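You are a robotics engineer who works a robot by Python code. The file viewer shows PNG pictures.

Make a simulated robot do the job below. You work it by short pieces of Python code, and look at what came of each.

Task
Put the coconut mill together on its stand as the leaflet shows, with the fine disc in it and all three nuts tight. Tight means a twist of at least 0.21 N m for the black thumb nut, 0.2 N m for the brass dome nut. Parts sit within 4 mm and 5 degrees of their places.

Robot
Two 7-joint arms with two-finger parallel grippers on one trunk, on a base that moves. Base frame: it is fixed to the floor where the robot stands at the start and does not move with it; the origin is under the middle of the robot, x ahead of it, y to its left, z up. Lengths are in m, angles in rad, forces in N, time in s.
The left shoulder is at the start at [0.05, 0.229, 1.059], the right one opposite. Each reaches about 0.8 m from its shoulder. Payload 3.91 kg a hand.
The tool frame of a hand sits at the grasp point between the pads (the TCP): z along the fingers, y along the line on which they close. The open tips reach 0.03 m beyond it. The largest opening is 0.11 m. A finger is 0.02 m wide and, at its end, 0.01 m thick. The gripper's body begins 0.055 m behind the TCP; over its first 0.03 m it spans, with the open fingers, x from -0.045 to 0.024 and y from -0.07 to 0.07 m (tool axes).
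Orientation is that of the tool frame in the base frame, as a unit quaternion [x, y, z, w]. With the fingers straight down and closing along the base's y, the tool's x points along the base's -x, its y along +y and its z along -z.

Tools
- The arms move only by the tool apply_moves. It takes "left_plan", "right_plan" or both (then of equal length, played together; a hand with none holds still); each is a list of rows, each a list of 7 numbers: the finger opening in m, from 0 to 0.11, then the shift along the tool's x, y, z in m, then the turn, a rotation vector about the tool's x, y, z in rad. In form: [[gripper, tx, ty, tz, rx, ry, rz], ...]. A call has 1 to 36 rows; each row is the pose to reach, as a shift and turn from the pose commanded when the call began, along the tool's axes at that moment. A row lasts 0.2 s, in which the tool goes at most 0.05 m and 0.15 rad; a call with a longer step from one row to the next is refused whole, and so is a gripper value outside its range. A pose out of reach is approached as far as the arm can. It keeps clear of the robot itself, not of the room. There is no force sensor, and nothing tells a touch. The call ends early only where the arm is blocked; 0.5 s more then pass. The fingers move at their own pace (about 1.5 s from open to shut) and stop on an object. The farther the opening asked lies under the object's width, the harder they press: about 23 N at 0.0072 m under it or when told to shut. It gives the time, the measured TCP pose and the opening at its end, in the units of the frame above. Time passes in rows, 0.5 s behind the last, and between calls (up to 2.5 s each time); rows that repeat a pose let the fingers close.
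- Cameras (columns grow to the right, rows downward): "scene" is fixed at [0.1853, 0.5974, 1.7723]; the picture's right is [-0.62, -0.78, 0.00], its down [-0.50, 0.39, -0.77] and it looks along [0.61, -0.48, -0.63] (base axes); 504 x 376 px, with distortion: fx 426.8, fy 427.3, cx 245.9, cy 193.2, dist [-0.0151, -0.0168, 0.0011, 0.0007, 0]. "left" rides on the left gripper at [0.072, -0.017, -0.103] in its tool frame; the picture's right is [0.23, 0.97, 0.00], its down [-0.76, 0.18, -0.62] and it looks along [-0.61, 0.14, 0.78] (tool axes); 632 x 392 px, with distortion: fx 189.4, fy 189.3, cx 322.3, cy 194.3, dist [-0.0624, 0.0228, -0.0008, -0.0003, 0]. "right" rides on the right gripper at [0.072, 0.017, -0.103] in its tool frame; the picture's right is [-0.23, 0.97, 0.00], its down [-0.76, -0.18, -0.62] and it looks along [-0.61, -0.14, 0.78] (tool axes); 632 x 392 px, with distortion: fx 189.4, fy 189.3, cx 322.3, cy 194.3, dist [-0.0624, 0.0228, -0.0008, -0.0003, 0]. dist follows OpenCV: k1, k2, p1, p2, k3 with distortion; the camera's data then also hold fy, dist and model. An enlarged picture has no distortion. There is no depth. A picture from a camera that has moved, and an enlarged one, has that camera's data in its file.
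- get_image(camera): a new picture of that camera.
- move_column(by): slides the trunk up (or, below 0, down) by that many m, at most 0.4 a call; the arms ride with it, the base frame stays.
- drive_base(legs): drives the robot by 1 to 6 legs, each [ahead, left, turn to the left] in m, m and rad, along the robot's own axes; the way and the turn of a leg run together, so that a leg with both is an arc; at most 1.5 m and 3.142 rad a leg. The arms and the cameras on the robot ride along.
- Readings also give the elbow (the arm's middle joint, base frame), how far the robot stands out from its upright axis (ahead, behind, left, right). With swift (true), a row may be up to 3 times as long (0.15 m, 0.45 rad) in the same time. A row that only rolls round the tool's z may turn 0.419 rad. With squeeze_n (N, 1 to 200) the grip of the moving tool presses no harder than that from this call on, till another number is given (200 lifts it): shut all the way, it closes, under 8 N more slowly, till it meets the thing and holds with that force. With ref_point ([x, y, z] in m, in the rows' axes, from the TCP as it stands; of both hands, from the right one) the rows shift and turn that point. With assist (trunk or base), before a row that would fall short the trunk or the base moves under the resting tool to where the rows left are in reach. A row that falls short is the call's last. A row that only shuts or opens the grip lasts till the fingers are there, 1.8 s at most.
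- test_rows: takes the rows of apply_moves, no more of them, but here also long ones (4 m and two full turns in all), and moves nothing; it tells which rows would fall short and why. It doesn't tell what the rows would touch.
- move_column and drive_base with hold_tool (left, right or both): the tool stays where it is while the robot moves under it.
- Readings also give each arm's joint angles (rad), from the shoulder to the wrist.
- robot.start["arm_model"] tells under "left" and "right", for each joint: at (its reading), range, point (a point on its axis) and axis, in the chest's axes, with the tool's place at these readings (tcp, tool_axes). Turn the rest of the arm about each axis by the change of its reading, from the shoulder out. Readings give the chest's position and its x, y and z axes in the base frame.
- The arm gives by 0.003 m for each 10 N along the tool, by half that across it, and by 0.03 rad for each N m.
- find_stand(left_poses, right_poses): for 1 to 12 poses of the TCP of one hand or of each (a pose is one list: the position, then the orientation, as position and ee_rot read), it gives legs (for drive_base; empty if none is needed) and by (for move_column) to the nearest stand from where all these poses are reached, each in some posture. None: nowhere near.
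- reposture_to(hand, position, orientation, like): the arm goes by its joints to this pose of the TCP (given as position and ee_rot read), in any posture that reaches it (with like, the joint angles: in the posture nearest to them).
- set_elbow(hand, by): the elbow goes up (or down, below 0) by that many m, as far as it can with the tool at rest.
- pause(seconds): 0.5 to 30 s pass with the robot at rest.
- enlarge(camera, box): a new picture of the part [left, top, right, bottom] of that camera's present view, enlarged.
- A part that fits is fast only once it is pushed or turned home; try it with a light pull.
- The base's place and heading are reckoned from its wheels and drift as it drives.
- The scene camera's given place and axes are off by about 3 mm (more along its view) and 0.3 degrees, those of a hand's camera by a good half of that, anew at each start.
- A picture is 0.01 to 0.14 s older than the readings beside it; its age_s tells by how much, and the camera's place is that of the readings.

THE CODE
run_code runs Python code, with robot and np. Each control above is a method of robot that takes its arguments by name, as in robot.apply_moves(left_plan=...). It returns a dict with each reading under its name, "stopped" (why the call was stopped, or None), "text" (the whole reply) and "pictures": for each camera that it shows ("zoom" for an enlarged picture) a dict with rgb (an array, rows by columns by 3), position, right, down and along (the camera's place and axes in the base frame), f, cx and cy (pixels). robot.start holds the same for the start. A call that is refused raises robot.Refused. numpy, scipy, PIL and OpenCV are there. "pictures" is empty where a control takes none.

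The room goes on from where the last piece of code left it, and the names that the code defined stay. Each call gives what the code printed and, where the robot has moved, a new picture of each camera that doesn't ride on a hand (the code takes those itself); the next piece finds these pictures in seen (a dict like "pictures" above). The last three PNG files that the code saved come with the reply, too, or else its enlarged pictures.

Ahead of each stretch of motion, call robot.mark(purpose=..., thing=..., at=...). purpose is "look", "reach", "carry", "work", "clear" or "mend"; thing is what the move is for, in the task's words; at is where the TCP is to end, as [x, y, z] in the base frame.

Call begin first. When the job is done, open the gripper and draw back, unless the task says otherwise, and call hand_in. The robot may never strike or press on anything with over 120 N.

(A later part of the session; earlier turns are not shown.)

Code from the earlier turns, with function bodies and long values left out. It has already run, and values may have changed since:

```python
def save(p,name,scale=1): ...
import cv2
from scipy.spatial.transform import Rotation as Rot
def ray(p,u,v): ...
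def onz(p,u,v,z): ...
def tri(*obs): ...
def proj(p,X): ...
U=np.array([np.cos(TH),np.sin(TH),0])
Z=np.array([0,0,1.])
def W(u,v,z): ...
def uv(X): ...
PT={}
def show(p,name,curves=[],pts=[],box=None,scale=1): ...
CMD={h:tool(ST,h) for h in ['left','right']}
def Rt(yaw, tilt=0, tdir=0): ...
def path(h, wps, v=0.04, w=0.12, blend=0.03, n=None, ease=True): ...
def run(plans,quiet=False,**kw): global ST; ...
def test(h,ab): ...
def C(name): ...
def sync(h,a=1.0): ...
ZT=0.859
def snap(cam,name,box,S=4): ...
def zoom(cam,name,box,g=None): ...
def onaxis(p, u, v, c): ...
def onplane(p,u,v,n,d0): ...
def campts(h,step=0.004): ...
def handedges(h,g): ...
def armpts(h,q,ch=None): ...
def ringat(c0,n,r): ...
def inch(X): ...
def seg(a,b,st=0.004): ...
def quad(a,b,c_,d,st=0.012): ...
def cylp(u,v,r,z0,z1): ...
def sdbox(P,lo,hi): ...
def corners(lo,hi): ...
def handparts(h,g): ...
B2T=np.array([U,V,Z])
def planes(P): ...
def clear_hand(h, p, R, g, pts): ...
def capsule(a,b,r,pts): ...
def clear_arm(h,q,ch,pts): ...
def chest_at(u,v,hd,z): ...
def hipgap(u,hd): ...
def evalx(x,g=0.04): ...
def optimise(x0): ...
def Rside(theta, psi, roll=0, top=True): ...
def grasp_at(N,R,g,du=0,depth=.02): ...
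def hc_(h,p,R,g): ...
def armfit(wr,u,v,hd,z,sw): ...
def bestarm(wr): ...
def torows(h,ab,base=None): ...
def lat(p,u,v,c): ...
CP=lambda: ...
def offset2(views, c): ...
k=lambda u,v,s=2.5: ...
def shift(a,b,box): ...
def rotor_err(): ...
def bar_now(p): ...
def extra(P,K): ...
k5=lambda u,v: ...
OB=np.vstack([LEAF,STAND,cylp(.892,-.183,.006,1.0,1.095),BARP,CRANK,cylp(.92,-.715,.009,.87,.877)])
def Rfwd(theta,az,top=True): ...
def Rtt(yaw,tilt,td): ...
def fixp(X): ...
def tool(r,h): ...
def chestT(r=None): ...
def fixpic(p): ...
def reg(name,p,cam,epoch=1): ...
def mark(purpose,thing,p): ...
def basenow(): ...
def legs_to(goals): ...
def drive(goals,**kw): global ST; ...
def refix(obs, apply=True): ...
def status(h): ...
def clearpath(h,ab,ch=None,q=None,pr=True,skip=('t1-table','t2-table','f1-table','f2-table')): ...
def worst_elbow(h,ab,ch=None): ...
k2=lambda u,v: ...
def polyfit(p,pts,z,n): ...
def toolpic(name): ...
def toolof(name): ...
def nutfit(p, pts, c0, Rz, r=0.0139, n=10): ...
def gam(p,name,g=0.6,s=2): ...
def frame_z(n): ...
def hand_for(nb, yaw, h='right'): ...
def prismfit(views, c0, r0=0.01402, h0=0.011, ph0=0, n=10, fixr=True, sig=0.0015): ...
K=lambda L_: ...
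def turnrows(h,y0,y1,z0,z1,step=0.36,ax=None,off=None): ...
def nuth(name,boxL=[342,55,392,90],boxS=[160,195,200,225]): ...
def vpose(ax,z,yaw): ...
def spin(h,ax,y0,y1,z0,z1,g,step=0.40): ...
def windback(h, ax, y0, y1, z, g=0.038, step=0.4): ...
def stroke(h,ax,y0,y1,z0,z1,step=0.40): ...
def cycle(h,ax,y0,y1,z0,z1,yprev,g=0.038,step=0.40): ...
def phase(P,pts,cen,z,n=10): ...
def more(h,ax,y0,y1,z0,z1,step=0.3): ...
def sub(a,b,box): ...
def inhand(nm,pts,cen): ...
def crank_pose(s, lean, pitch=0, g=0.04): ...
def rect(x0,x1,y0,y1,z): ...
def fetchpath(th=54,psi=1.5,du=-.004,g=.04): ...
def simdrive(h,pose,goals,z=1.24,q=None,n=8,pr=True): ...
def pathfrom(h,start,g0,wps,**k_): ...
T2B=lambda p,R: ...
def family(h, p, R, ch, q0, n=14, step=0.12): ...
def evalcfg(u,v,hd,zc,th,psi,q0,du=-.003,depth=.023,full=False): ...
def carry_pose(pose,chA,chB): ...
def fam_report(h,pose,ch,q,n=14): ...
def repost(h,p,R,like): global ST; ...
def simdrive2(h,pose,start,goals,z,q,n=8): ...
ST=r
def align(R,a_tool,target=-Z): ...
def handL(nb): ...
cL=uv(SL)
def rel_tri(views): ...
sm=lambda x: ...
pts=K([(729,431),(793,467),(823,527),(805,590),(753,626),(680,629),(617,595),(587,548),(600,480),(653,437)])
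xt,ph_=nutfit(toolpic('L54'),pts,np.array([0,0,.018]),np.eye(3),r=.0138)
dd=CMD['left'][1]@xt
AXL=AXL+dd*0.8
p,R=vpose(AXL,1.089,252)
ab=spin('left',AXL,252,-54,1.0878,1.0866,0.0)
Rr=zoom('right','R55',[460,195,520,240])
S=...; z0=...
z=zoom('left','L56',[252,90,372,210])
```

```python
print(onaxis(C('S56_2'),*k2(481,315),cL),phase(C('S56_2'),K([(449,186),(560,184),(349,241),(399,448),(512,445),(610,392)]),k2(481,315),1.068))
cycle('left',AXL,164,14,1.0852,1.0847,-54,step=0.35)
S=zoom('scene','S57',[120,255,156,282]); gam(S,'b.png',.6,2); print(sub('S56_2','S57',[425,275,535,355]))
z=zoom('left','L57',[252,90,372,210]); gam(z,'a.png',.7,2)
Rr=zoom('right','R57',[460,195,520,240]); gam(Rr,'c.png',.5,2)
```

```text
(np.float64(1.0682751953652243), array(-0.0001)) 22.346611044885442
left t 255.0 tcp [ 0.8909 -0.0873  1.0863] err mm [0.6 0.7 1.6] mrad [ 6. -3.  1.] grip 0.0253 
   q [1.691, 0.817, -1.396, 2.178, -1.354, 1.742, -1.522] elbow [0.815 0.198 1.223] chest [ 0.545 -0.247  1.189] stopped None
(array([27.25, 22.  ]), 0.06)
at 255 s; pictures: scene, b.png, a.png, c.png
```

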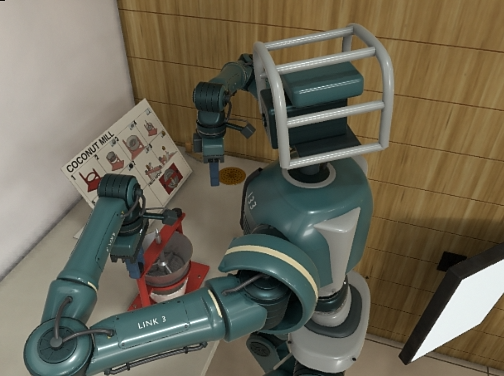

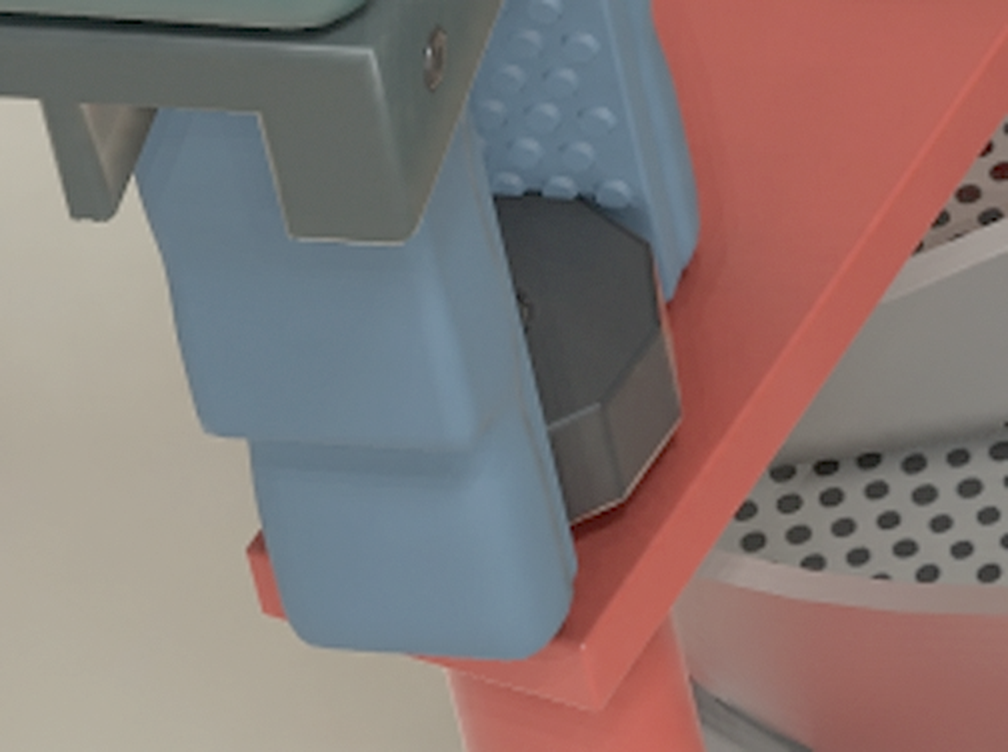

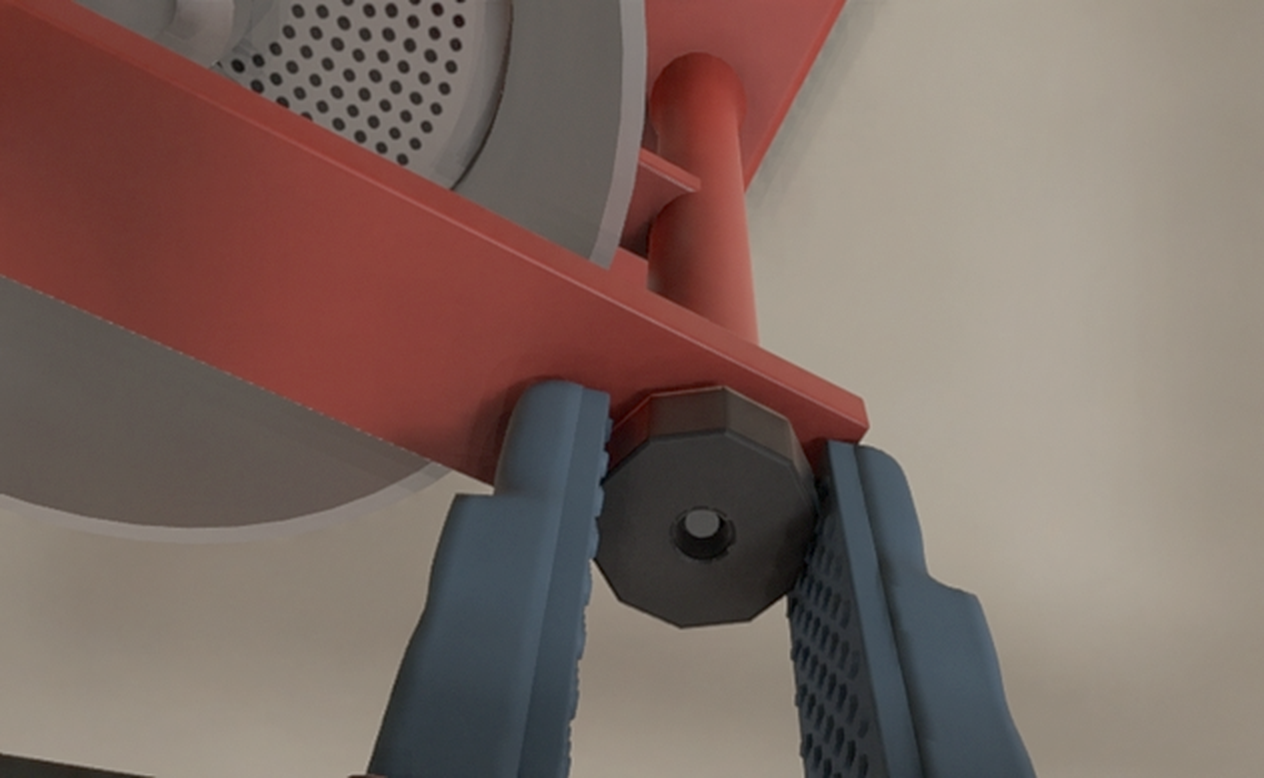

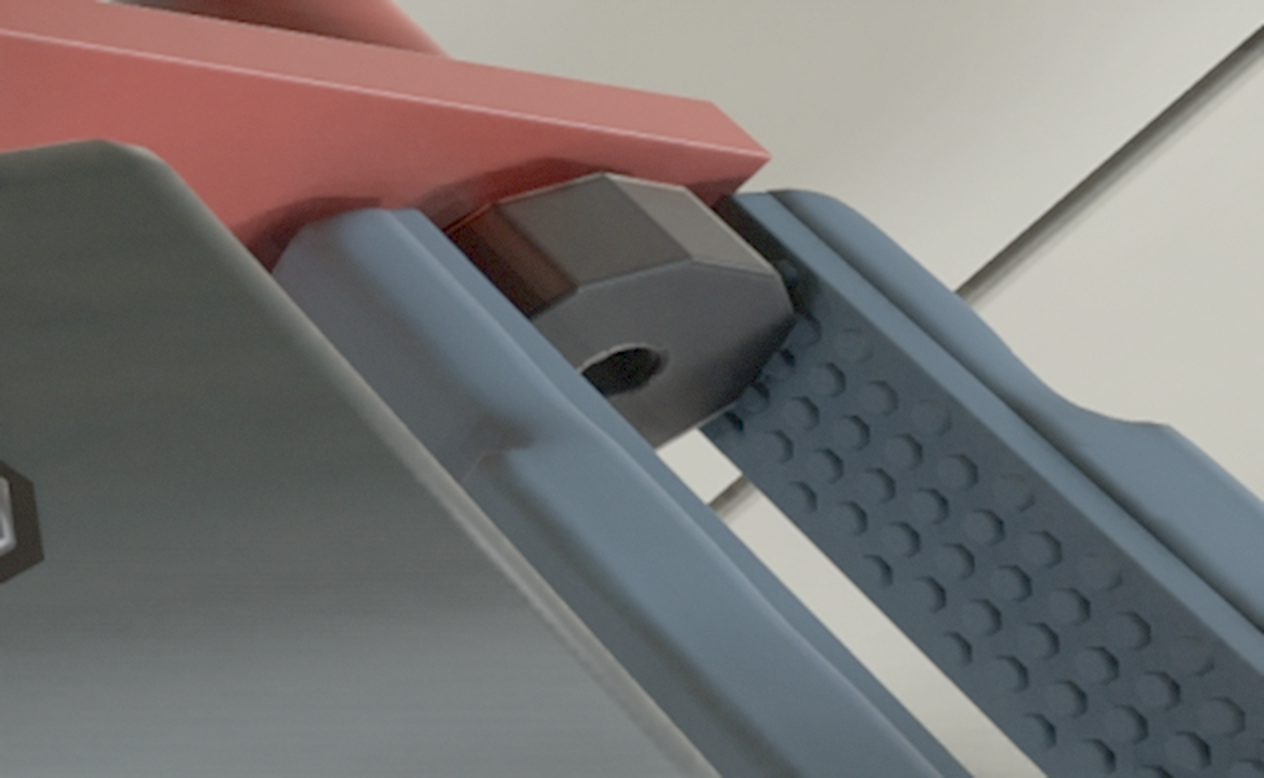

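```python
more('left',AXL,14,-31,1.0847,1.0846,step=0.2)
S=zoom('scene','S58',[120,255,156,282]); gam(S,'b.png',.6,2); print(sub('S56_2','S58',[435,275,535,355]))
z=zoom('left','L58',[252,90,372,210]); gam(z,'a.png',.7,2)
```

```text
left t 256.3 tcp [ 0.8905 -0.0873  1.0862] err mm [0.2 0.7 1.6] mrad [ 1. -3. 14.] grip 0.0254 
   q [1.644, 0.815, -1.349, 2.18, -1.372, 1.766, -2.292] elbow [0.814 0.197 1.214] chest [ 0.545 -0.248  1.192] stopped None
(array([1.  , 3.25]), 0.93)
at 256 s; pictures: scene, b.png, a.png
```

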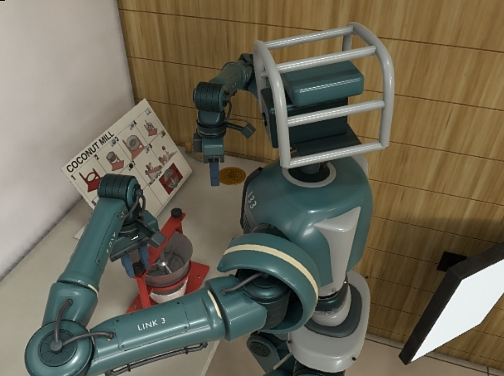

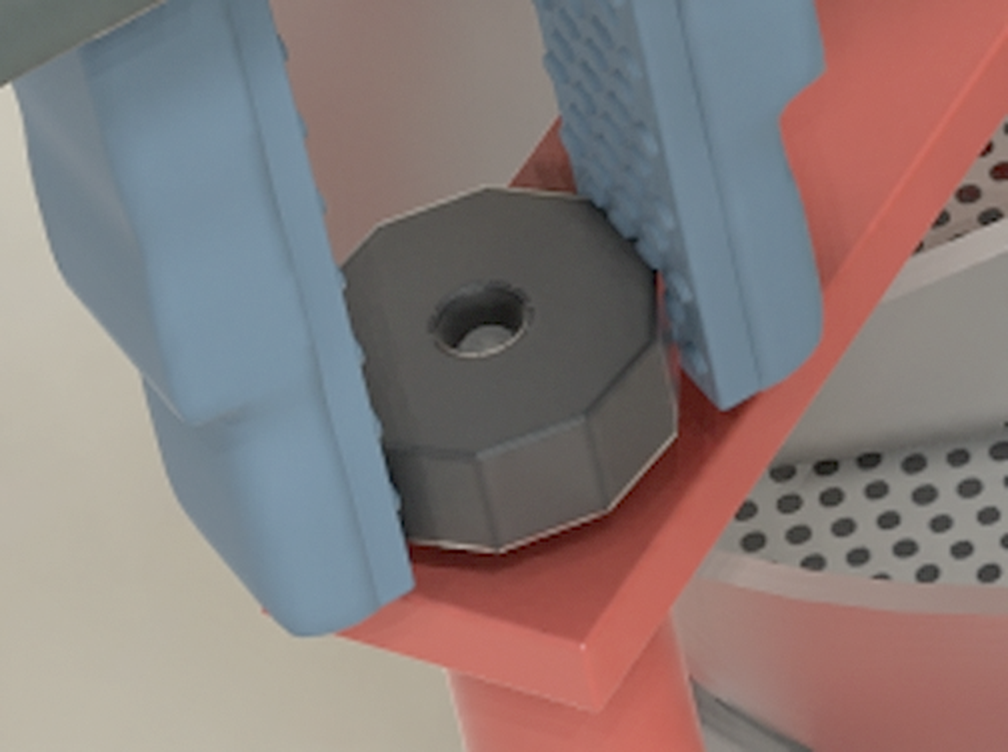

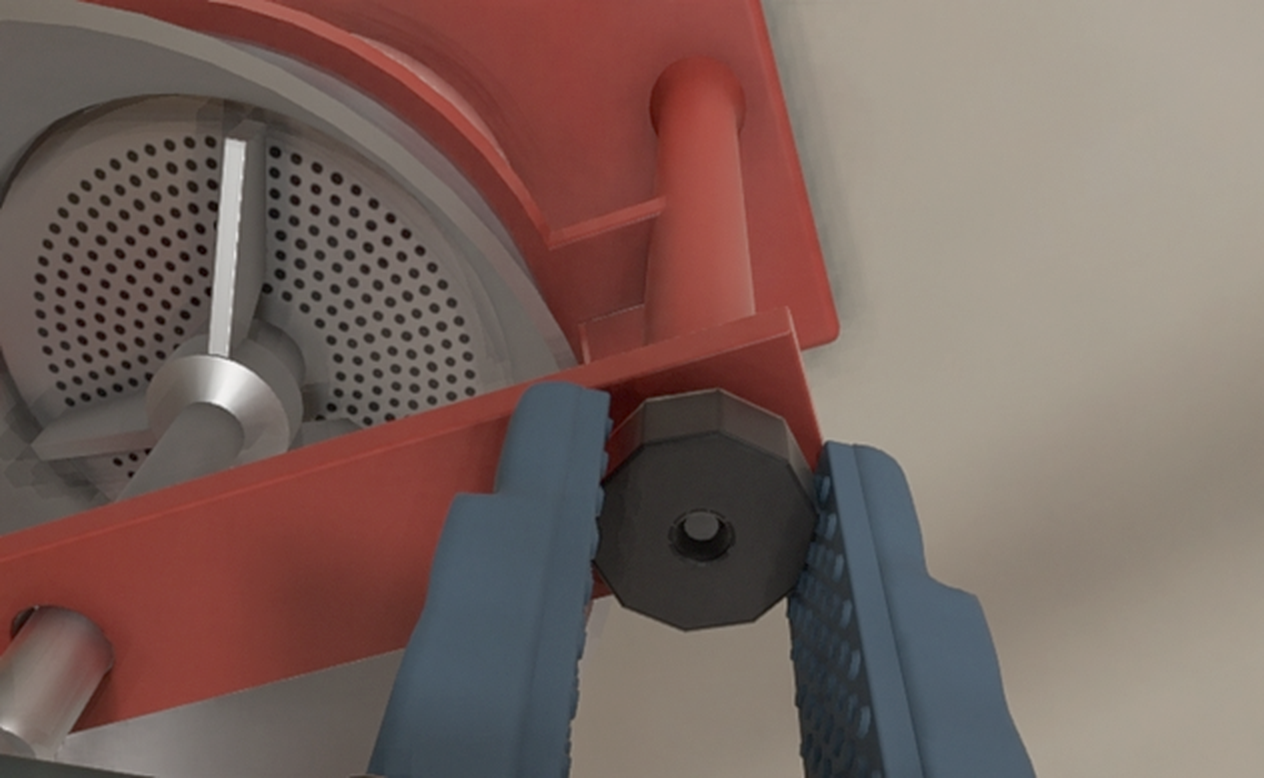

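```python
print(phase(C('S58'),K([(487,186),(376,225),(478,456),(586,415)]),k2(482,319),1.068))
more('left',AXL,-31,-46,1.0846,1.0846,step=0.12)
S=zoom('scene','S59',[120,255,156,282]); gam(S,'b.png',.6,2); print(sub('S58','S59',[450,430,620,560]))
z=zoom('left','L59',[252,90,372,210]); gam(z,'a.png',.7,2)
```

```text
11.467295377126343
left t 257.4 tcp [ 0.8906 -0.0873  1.0862] err mm [0.3 0.6 1.6] mrad [-3. -3. 23.] grip 0.025 
   q [1.625, 0.813, -1.326, 2.182, -1.377, 1.778, -2.543] elbow [0.815 0.196 1.207] chest [ 0.545 -0.248  1.192] stopped None
(array([-9.5 ,  3.25]), 0.61)
at 257 s; pictures: scene, b.png, a.png
```

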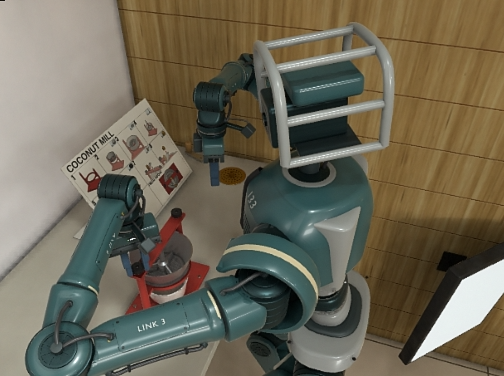

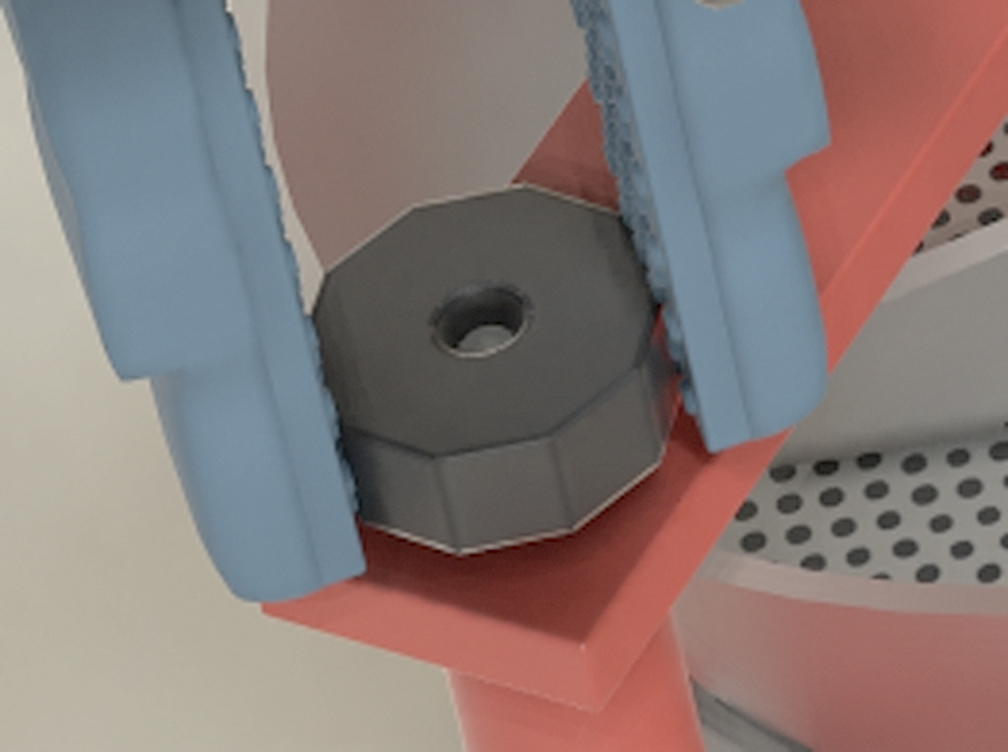

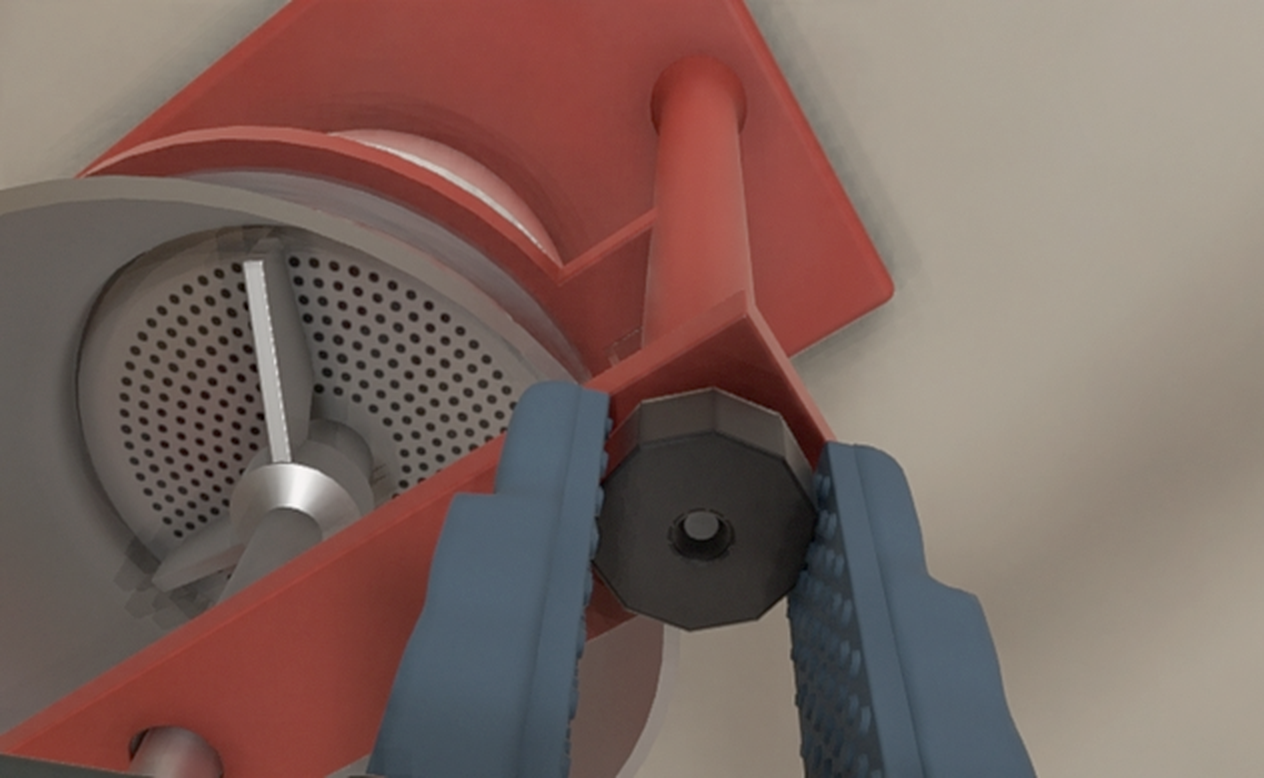

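```python
a=snap('left','L59m',[200,40,440,200],S=3)
mark('clear','black thumb nut',CMD['left'][0]+Z*0.065)
run({'left':[(*CMD['left'],0.045)]})
b=snap('left','L60m',[200,40,440,200],S=3)
def relrot(n1,n2,z=0.872,mask=None):
    A,B=C(n1),C(n2); g=lambda p:cv2.cvtColor(np.asarray(p['rgb']).astype(np.uint8),cv2.COLOR_RGB2GRAY)
    ga,gb=g(A),g(B); p0=cv2.goodFeaturesToTrack(ga,300,0.01,6,mask=mask); p1,st,_=cv2.calcOpticalFlowPyrLK(ga,gb,p0,None,winSize=(21,21),maxLevel=3)
    p0,p1=p0[st==1],p1[st==1]; ta,tb=toolpic(n1),toolpic(n2)
    az=lambda t,q:(lambda d:(np.arctan2(*(t['position']+d*(0.17-t['position'][2])/d[2])[1::-1])))(ray(t,*q)[1])
    X=lambda t,q:(lambda d:(t['position']+d*(z-t['position'][2])/d[2])[:2])(ray(t,*q)[1])
    M,inl=cv2.estimateAffinePartial2D(np.array([X(ta,q) for q in p0])*1000,np.array([X(tb,q) for q in p1])*1000,ransacReprojThreshold=0.25)
    return np.arctan2(M[1,0],M[0,0]),int(inl.sum()),len(p0)
m=np.zeros(a['rgb'].shape[:2],np.uint8); q=proj(C('L59m'),W(0.892,-0.183,0.96))[0]; cv2.circle(m,(int(q[0]),int(q[1])),70,255,-1)
print(q,relrot('L59m','L60m',z=1.086-0.96,mask=m))
S=zoom('scene','S60',[120,255,156,282]); gam(S,'b.png',.6,2); save(b,'a.png',1.5)
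```

```text
left t 258.2 tcp [ 0.8906 -0.0873  1.0862] err mm [0.3 0.6 1.6] mrad [-1. -4.  5.] grip 0.0454 
   q [1.623, 0.813, -1.325, 2.182, -1.377, 1.778, -2.56] elbow [0.815 0.196 1.207] chest [ 0.545 -0.248  1.192] stopped None
[198.838  366.2599] (np.float64(-0.02098853934497965), 90, 112)
at 258 s; pictures: scene, b.png, a.png
```

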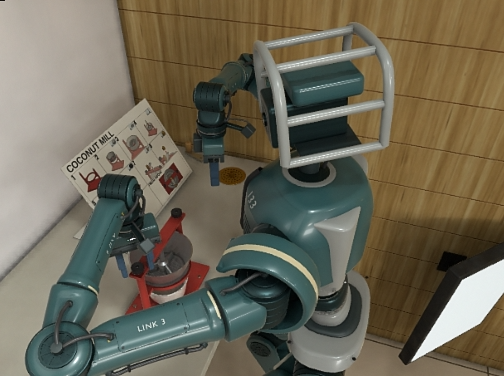

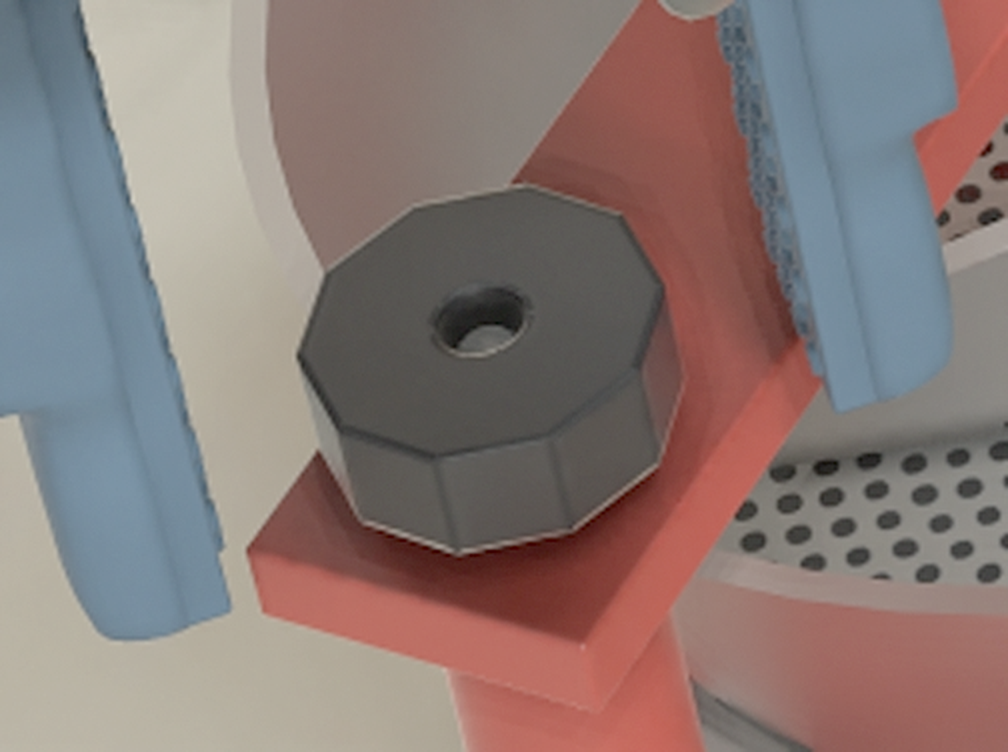

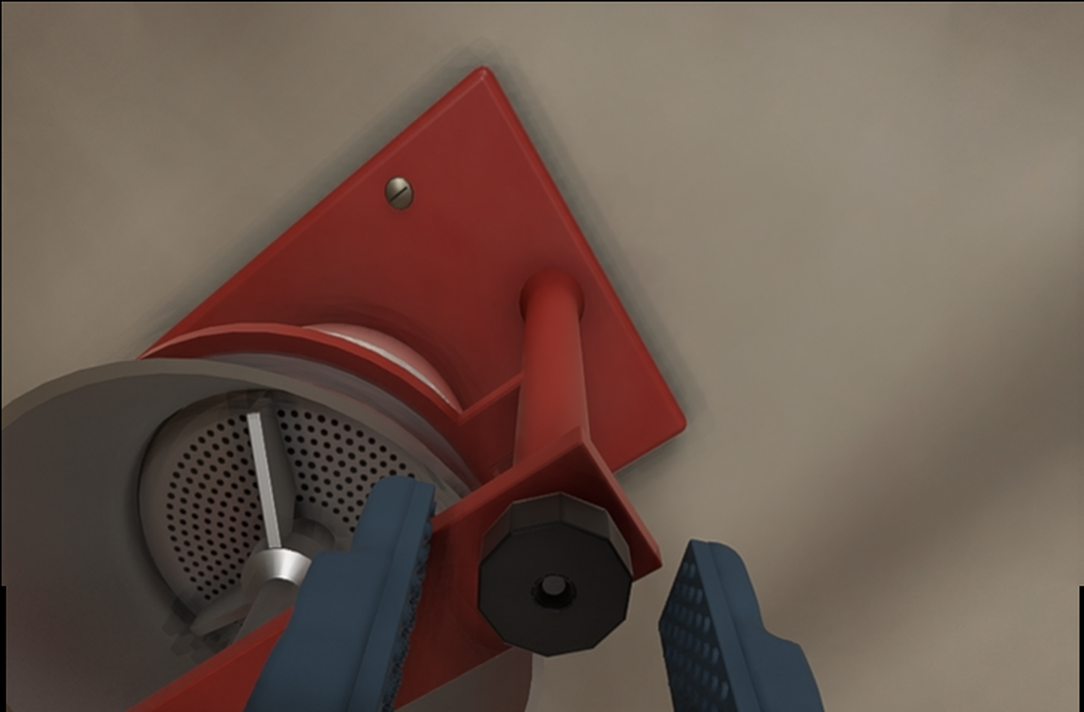

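```python
DZ=0.06; c_,Rc=chestT(); chU=(c_+Z*DZ,Rc)
pc,Rcx=crank_pose(0.026,0,9); print(pc)
stL=(CMD['left'][0]+Z*DZ,CMD['left'][1]); stR=(CMD['right'][0]+Z*DZ,CMD['right'][1])
preC=T2B(pc+np.array([-0.012,0.010,0.06]),Rcx)
abR=pathfrom('right',stR,.04,[(W(0.93,-0.60,1.08),None,.04),(*preC,.04)],v=.04,w=.1,blend=.05)
o=clearpath('right',abR,ch=chU); print(len(abR),[x[1].round(2).tolist() for x in o[::3]])
o2=clearpath('right',pathfrom('right',preC,.04,[(*T2B(pc,Rcx),.036)],v=.02),ch=chU,q=o[-1][0]); print(worst_elbow('right',[(*T2B(pc,Rcx),0)],chU))
RW=B2T.T@Rside(78,0); pW=W(0.835,-0.075,1.135)
abL=pathfrom('left',stL,.045,[(W(0.885,-0.07,1.16),Rot.from_rotvec(-U*np.radians(20)).as_matrix()@Rt(30),.045),(pW,RW,.045)],v=.04,w=.14,blend=.08)
print(len(abL),uv(RW[:,2])); o=clearpath('left',abL,ch=chU); print([x[0].round(2).tolist() for x in o[::5]])
pK=np.array([0.823,-0.183+0.018,1.112]); RK=Rside(88,0)
o2=clearpath('left',pathfrom('left',(pW,RW),.045,[(*T2B(pK,RK),.045)],v=.02),ch=chU,q=o[-1][0])
```

```text
[ 1.0803 -0.7773  0.8901]
body 100; body 100; elbow 91; elbow 68; elbow 50; elbow 37; elbow 28; elbow 23; elbow 20; elbow 20; elbow 20; elbow 22; elbow 24; elbow 27; elbow 31; elbow 33; elbow 32; body-wall 23; body-wall 19 
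  q [ 1.31  1.12 -1.55  1.13 -1.65  1.18 -2.68] el [ 0.75  -0.744  1.212]
19 [[0.83, -0.66, 1.34], [0.78, -0.73, 1.29], [0.71, -0.77, 1.26], [0.68, -0.77, 1.25], [0.7, -0.77, 1.24], [0.73, -0.76, 1.22], [0.75, -0.74, 1.21]]
body-wall 18; body-wall 16; body-wall 13; t2 4; t2 5 
  q [ 1.2   0.99 -1.56  0.9  -1.6   1.06 -2.79] el [ 0.775 -0.722  1.184]
[(np.float64(0.567), np.float64(-0.723))]
24 [ 0.     -0.9781 -0.2079]
t1 52; t1 52; t1 53; t1 54; t1 55; t1 56; t1 57; t1 58; t1 60; t1 61; t1 62; t1 62; t1 61; t1 61; t1 62; t2 64; t2 63; t2 62; t2 62; t2 60; t2 59; t2 59; t2 58; t2 58 
  q [ 1.12  1.58 -1.43  2.3  -0.28  0.81 -1.69] el [0.606 0.292 1.247]
[[1.62, 0.81, -1.32, 2.18, -1.37, 1.78, -2.54], [1.61, 0.91, -1.3, 2.17, -1.28, 1.69, -2.12], [1.6, 1.07, -1.28, 2.21, -1.21, 1.52, -1.58], [1.42, 1.31, -1.28, 2.21, -0.91, 1.22, -1.42], [1.17, 1.54, -1.38, 2.28, -0.43, 0.88, -1.59]]
t2 58; f2 57; bump 48; t2 37; t2 31; body 28; body 26 
  q [ 0.97  1.29 -1.48  2.36 -0.13  0.5  -1.98] el [0.675 0.276 1.194]
at 258 s; pictures: none, as the robot has not moved
```

```python
for wps in ([(W(1.02,-0.45,1.15),None,.04),(W(1.06,-0.68,1.04),preC[1],.04),(*preC,.04)],[(W(1.04,-0.47,1.16),Rt(5),.04),(W(1.07,-0.70,1.03),preC[1],.04),(*preC,.04)]):
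    abR=pathfrom('right',stR,.04,wps,v=.042,w=.1,blend=.05)
    o=clearpath('right',abR,ch=chU); print(len(abR),[x[1].round(2).tolist() for x in o[::2]]); print(min(w_[1] for w_ in worst_elbow('right',abR,chU)))
```

```text
body 100; body 100; elbow 119; elbow 113; body 100; body 100; body 100; elbow 99; elbow 86; elbow 75; elbow 66; elbow 59; elbow 53; elbow 49; elbow 45; elbow 44; t1 31; t1 35; body-wall 25; body-wall 19 
  q [ 1.32  1.12 -1.57  1.13 -1.65  1.18 -2.68] el [ 0.75  -0.744  1.213]
20 [[0.84, -0.66, 1.34], [0.83, -0.67, 1.31], [0.83, -0.68, 1.29], [0.82, -0.69, 1.28], [0.8, -0.71, 1.27], [0.78, -0.73, 1.26], [0.76, -0.74, 1.25], [0.75, -0.75, 1.24], [0.74, -0.75, 1.23], [0.75, -0.75, 1.22]]
-0.751
body 100; body 100; body 100; body 100; body 100; body 100; body 100; elbow 104; elbow 90; elbow 76; elbow 65; elbow 56; elbow 51; t1 43; t1 28; t1 36; body-wall 25; body-wall 19 
  q [ 1.33  1.12 -1.6   1.13 -1.64  1.17 -2.67] el [ 0.751 -0.744  1.215]
18 [[0.84, -0.66, 1.34], [0.83, -0.68, 1.32], [0.82, -0.69, 1.3], [0.82, -0.68, 1.29], [0.81, -0.7, 1.27], [0.78, -0.73, 1.26], [0.76, -0.74, 1.25], [0.75, -0.75, 1.23], [0.75, -0.74, 1.22]]
-0.748
at 258 s; pictures: none, as the robot has not moved
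```

```python
mark('clear','black thumb nut',stL[0])
z_before=ST['chest position'][2]
r=robot.move_column(by=DZ); ST=r; print(r['stopped'],r['chest position'][2]-z_before)
for h in CMD: CMD[h]=(CMD[h][0]+Z*DZ,CMD[h][1]); status(h)
```

```text
None 0.05499999999999994
left t 259.5 tcp [ 0.8908 -0.0884  1.1437] err mm [ 0.5 -0.4 -0.9] mrad [-3. -3.  5.] grip 0.0454 
   q [1.648, 0.813, -1.339, 2.176, -1.363, 1.773, -2.564] elbow [0.812 0.194 1.272] chest [ 0.545 -0.247  1.247] stopped None
right t 259.5 tcp [ 0.8222 -0.3604  1.216 ] err mm [ 1.8 -2.4  0.5] mrad [-0.  0. -0.] grip 0.0403 
   q [1.913, 0.679, -1.288, 2.257, -1.042, 1.761, -1.888] elbow [ 0.835 -0.653  1.338] chest [ 0.545 -0.247  1.247] stopped None
at 259 s; pictures: scene
```

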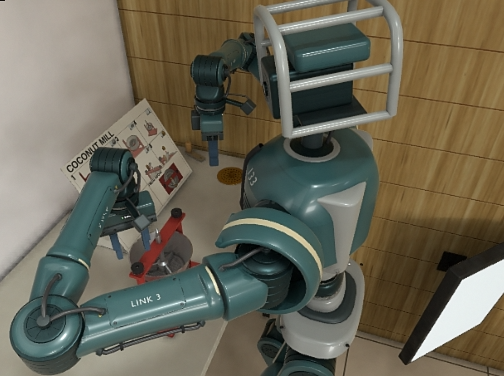

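```python
sync('right',0.5); sync('left',0.3)
abR=path('right',[(W(1.02,-0.45,1.15),None,.04),(W(1.055,-0.68,1.04),preC[1],.04),(*preC,.04)],v=.04,w=.1,blend=.05)
abL=path('left',[(W(0.885,-0.07,1.16),Rot.from_rotvec(-U*np.radians(20)).as_matrix()@Rt(30),.045),(pW,RW,.045)],v=.04,w=.145,blend=.08)
print(len(abR),len(abL),robot.test_rows(left_plan=torows('left',abL),right_plan=torows('right',abR+[abR[-1]]*(len(abL)-len(abR))))['text'])
mark('reach','crank',B2T.T@pc)
run({'left':abL,'right':abR})
Rr=snap('right','R61',[220,40,420,220],S=5); print(Rr['rgb'].shape); show(Rr,'a.png',pts=[PT[n] for n in ['crh','cr1','cr2','cr3','knob','lfBR']])
lf=robot.get_image(camera='left')['pictures']['left']; save(lf,'b.png',2)
```

```text
20 24 every row is in reach
left t 264.5 tcp [ 0.8363 -0.0744  1.1351] err mm [1.3 0.6 0.1] mrad [ 7. -3.  3.] grip 0.0454 
   q [1.126, 1.576, -1.422, 2.302, -0.288, 0.812, -1.674] elbow [0.605 0.294 1.244] chest [ 0.545 -0.247  1.249] stopped None
right t 264.5 tcp [ 1.0693 -0.7683  0.952 ] err mm [ 1.  -1.   1.9] mrad [-3.  4.  5.] grip 0.0403 
   q [1.304, 1.112, -1.538, 1.126, -1.662, 1.197, -2.686] elbow [ 0.75  -0.743  1.21 ] chest [ 0.545 -0.247  1.249] stopped None
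(892, 1017, 3)
at 264 s; pictures: scene, a.png, b.png
```

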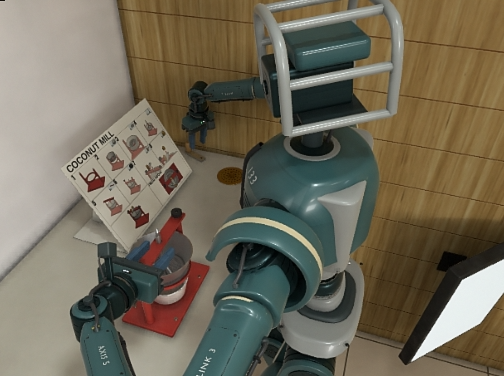

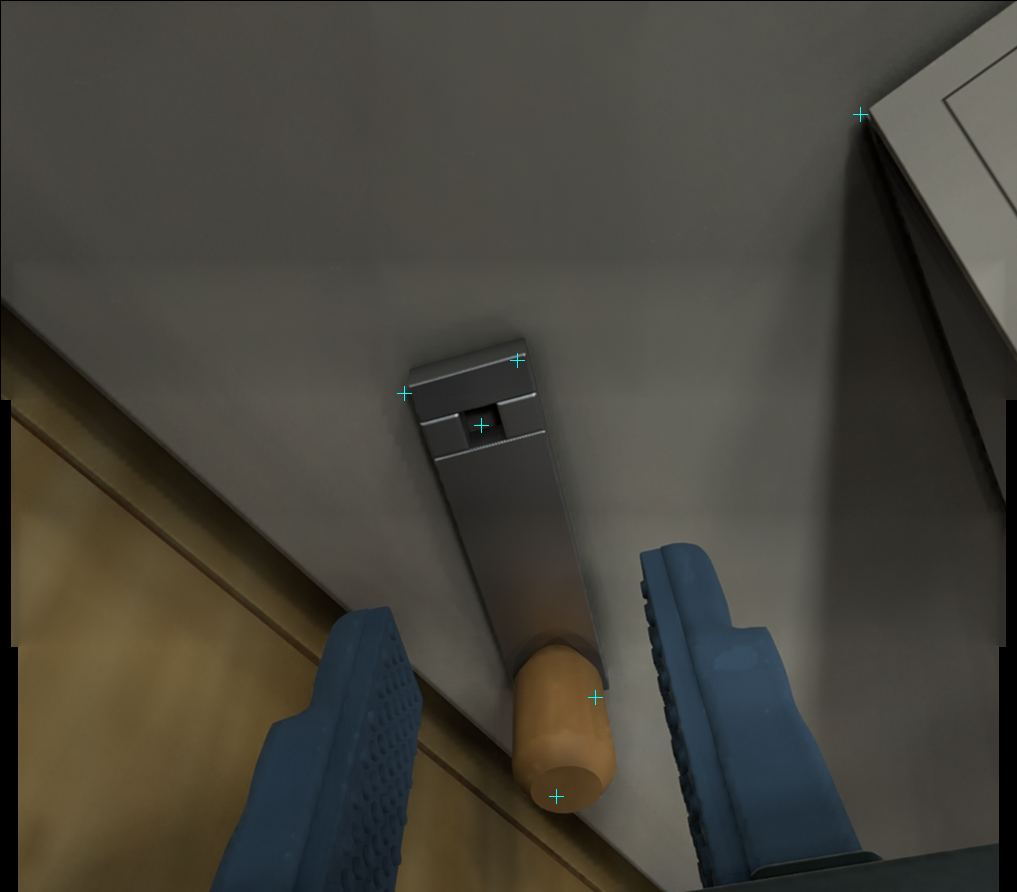

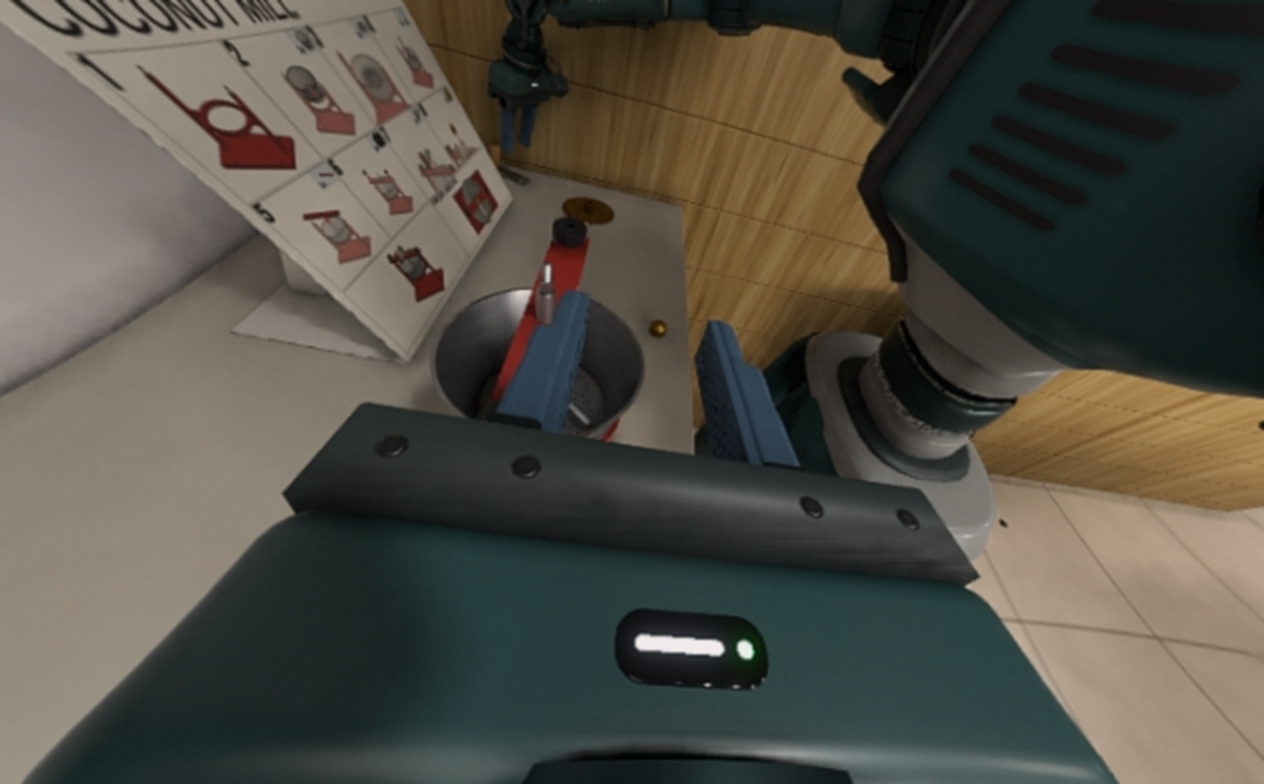

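```python
z=zoom('right','R61z',[292,100,340,138],'R61'); gam(z,'a.png',.5,2)
P=C('R61')
for nm,q in dict(c2=(410,387),c1=(526,355),h=(482,425),e2=(510,675),e1=(607,686),l2=(435,461),l1=(545,431)).items(): print(nm,uv(onz(P,*q,0.867)))
print('bottom',uv(onz(P,410,370,0.859)),uv(onz(P,523,338,0.859)),'knob',uv(onz(P,566,789,0.908)),'lfBR',uv(onz(P,868,110,0.8644)))
print('table edge',uv(onz(P,5,303,ZT)),uv(onz(P,340,607,ZT)),uv(onz(P,660,885,ZT)))
S=zoom('scene','S61',[178,135,214,165]); gam(S,'b.png',.6,2)
```

```text
c2 [ 1.0472 -0.7758  0.867 ]
c1 [ 1.0559 -0.7541  0.867 ]
h [ 1.0618 -0.7694  0.867 ]
e2 [ 1.1188 -0.805   0.867 ]
e1 [ 1.1374 -0.7874  0.867 ]
l2 [ 1.062 -0.782  0.867]
l1 [ 1.0706 -0.76    0.867 ]
bottom [ 1.0471 -0.7763  0.859 ] [ 1.0558 -0.7544  0.859 ] knob [ 1.1242 -0.7946  0.908 ] lfBR [ 1.0586 -0.6868  0.8644]
table edge [ 0.9917 -0.8285  0.859 ] [ 1.0808 -0.829   0.859 ] [ 1.2345 -0.826   0.859 ]
at 264 s; pictures: a.png, b.png
```

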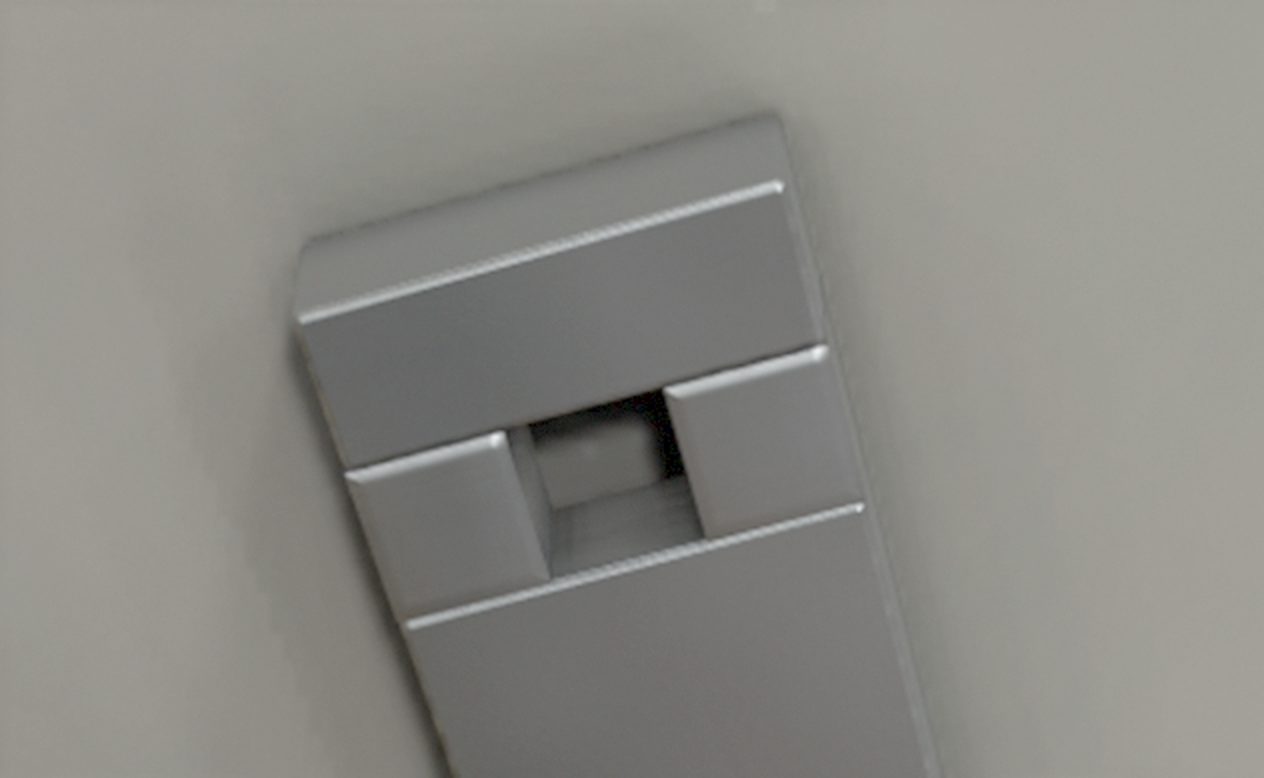

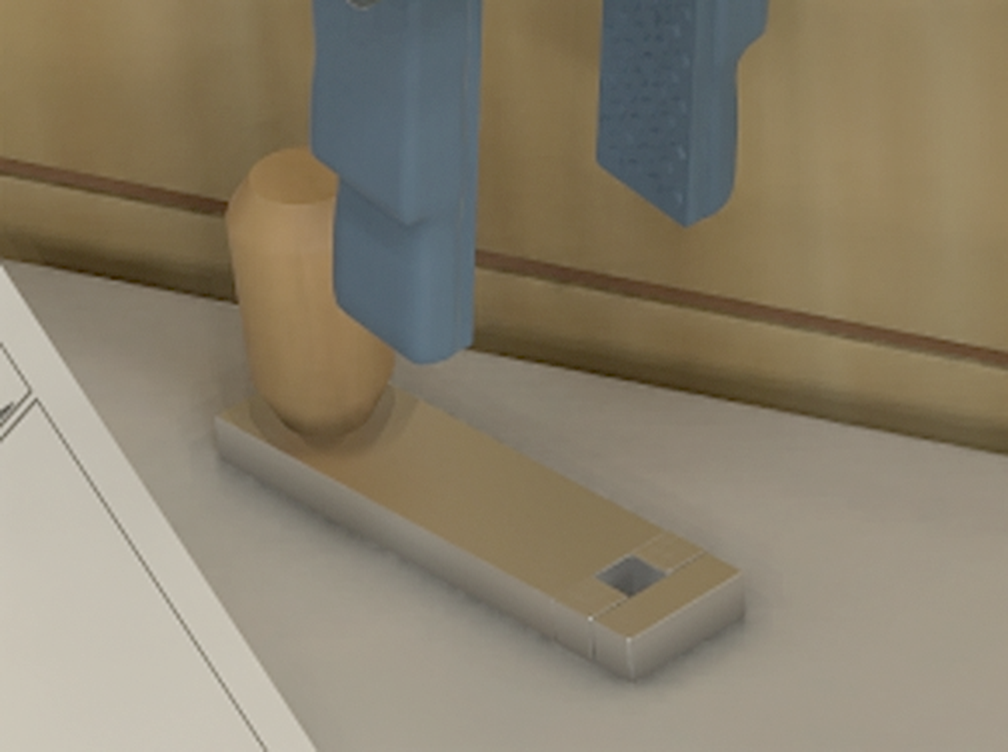

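```python
Pz=C('R61z'); hc=[k2(503,430),k2(664,388),k2(706,539),k2(549,580)]
H=np.array([uv(onz(Pz,*q,0.867)) for q in hc]); print(H.mean(0),np.linalg.norm(H-np.roll(H,1,0),axis=1))
X,e=tri((Pz,*k2(605,484)),(C('S61'),*k2(631,576))); print('tri',uv(X),e, 'scene on 0.867',uv(onz(C('S61'),*k2(631,576),.867)))
pt_,Rt_=toolof('R61'); print('toolof',uv(pt_),'cmd',uv(CMD['right'][0]),uv(Rot.from_matrix(Rt_@CMD['right'][1].T).as_rotvec()))
# fingertip corners seen by the scene camera
g=0.0403
for nm,q,loc in [('far',k2(687,227),None),('near',k2(428,364),None)]: pass
pts=[pt_+Rt_@np.array([x,y,.0285]) for x in(-.01,.01) for y in (-g/2,g/2)]
show(C('S61'),'b.png',pts=pts,scale=2)
```

```text
[ 1.0621 -0.7695  0.867 ] [0.0079 0.008  0.0079 0.008 ]
tri [ 1.0609 -0.7687  0.8695] [0.0001 0.0001] scene on 0.867 [ 1.0625 -0.772   0.867 ]
toolof [ 1.0685 -0.7672  0.9516] cmd [ 1.0683 -0.7673  0.9501] [-0.0012  0.0061  0.0067]
at 264 s; pictures: b.png
```

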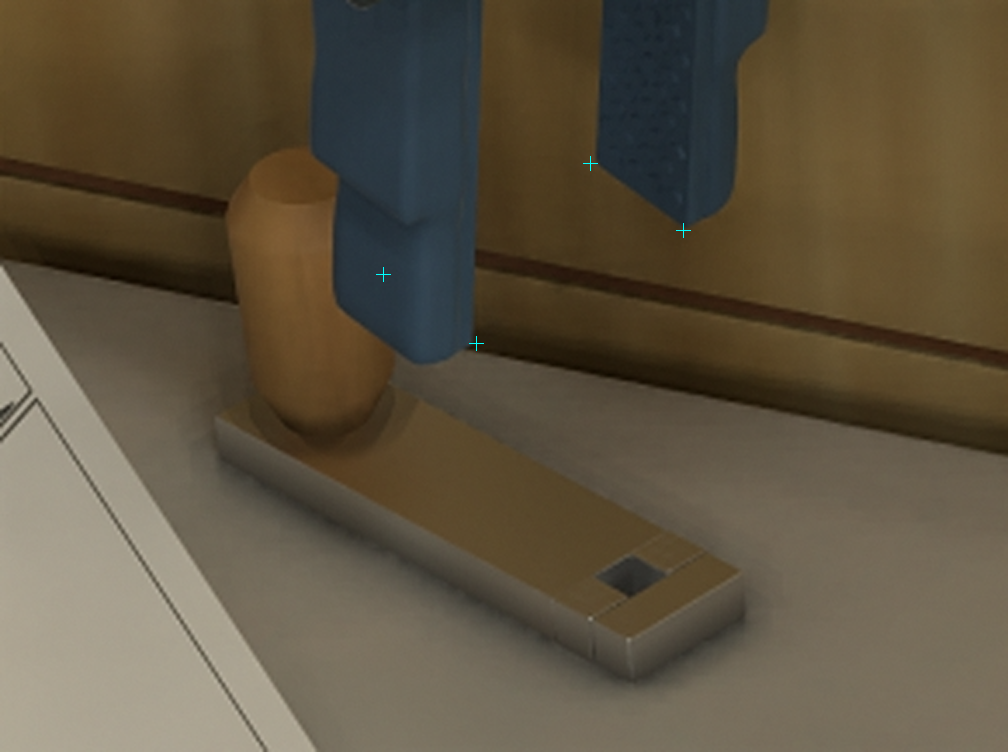

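```python
def plane_of(P,a,b):
    o,d1=ray(P,*a); _,d2=ray(P,*b); n=np.cross(d1,d2); return n/np.linalg.norm(n),o
n2,o2=plane_of(C('S61'),k2(0,166),k2(1007,356))
for q in [(14,410),(316,664),(422,745),(588,889)]:
    print(uv(onplane(C('R61'),*q,n2,n2@o2)))
cd=np.radians(-22.2); cdir=np.array([np.cos(cd),np.sin(cd),0]); hole=np.array([1.0612,-0.769,0.8685])
def crank_pose(s,lean,pitch,ztip):
    R=B2T@Rt(np.degrees(cd)); side=np.array([cdir[1],-cdir[0],0])
    R=Rot.from_rotvec(np.cross(-Z,side)*np.radians(lean)).as_matrix()@Rot.from_rotvec(np.cross(-Z,cdir)*np.radians(pitch)).as_matrix()@R
    tip=hole+cdir*s; tip[2]=ztip; return tip-R[:,2]*0.0285,R
for s in (0.022,0.026,0.03):
    for pitch in (0,3,5):
        p,R=crank_pose(s,0,pitch,0.862); ca=clear_hand('right',p,R,0.036,OB); print(s,pitch,round(ca['body-wall']*1000,1),worst_elbow('right',[(*T2B(p,R),0)]),test('right',[(*T2B(p,R),.036)]))
```

```text
[ 1.0034 -0.8353  0.8743]
[ 1.0836 -0.8381  0.8715]
[ 1.1198 -0.8352  0.8731]
[ 1.2086 -0.8401  0.8687]
0.022 0 5.8 [(np.float64(0.595), np.float64(-0.691))] every row is in reach
0.022 3 7.4 [(np.float64(0.584), np.float64(-0.705))] every row is in reach
0.022 5 8.6 [(np.float64(0.577), np.float64(-0.713))] every row is in reach
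0.026 0 4.3 [(np.float64(0.599), np.float64(-0.684))] every row is in reach
0.026 3 5.9 [(np.float64(0.588), np.float64(-0.7))] every row is in reach
0.026 5 7.0 [(np.float64(0.581), np.float64(-0.709))] every row is in reach
0.03 0 2.7 [(np.float64(0.602), np.float64(-0.677))] right hand would fall short: row 1 (row 1: joint 7 at its end (1 is at the shoulder); short by 0.003 m and 0.017 rad; another posture of the arm reaches the last pose; with assist the robot looks for a place from which the rows are in reach)
0.03 3 4.4 [(np.float64(0.592), np.float64(-0.695))] every row is in reach
0.03 5 5.5 [(np.float64(0.585), np.float64(-0.704))] every row is in reach
at 264 s; pictures: scene
```

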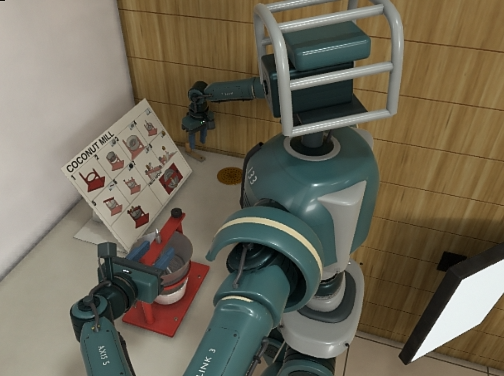

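```python
pc,Rcx=crank_pose(0.023,4,4,0.8612); print(pc,clear_hand('right',pc,Rcx,.034,OB)['body-wall'])
ab=path('right',[(*T2B(pc+[-.003,.002,.022],Rcx),.034),(*T2B(pc,Rcx),.034,.012)],v=.018,blend=.008); print(test('right',ab),len(ab))
mark('reach','crank',ab[-1][0])
run({'right':ab})
z=zoom('right','R62',[260,90,380,210]); gam(z,'a.png',.5,2)
S=zoom('scene','S62',[174,125,222,165]); gam(S,'b.png',.6,2)
```

```text
[ 1.0814 -0.7751  0.8896] 0.013229792883520108
every row is in reach 6
right t 266.1 tcp [ 1.0816 -0.7749  0.8913] err mm [0.2 0.2 1.7] mrad [2. 1. 2.] grip 0.0339 
   q [1.22, 0.897, -1.552, 0.766, -1.627, 1.192, -2.854] elbow [ 0.798 -0.702  1.179] chest [ 0.545 -0.246  1.249] stopped None
at 266 s; pictures: scene, a.png, b.png
```

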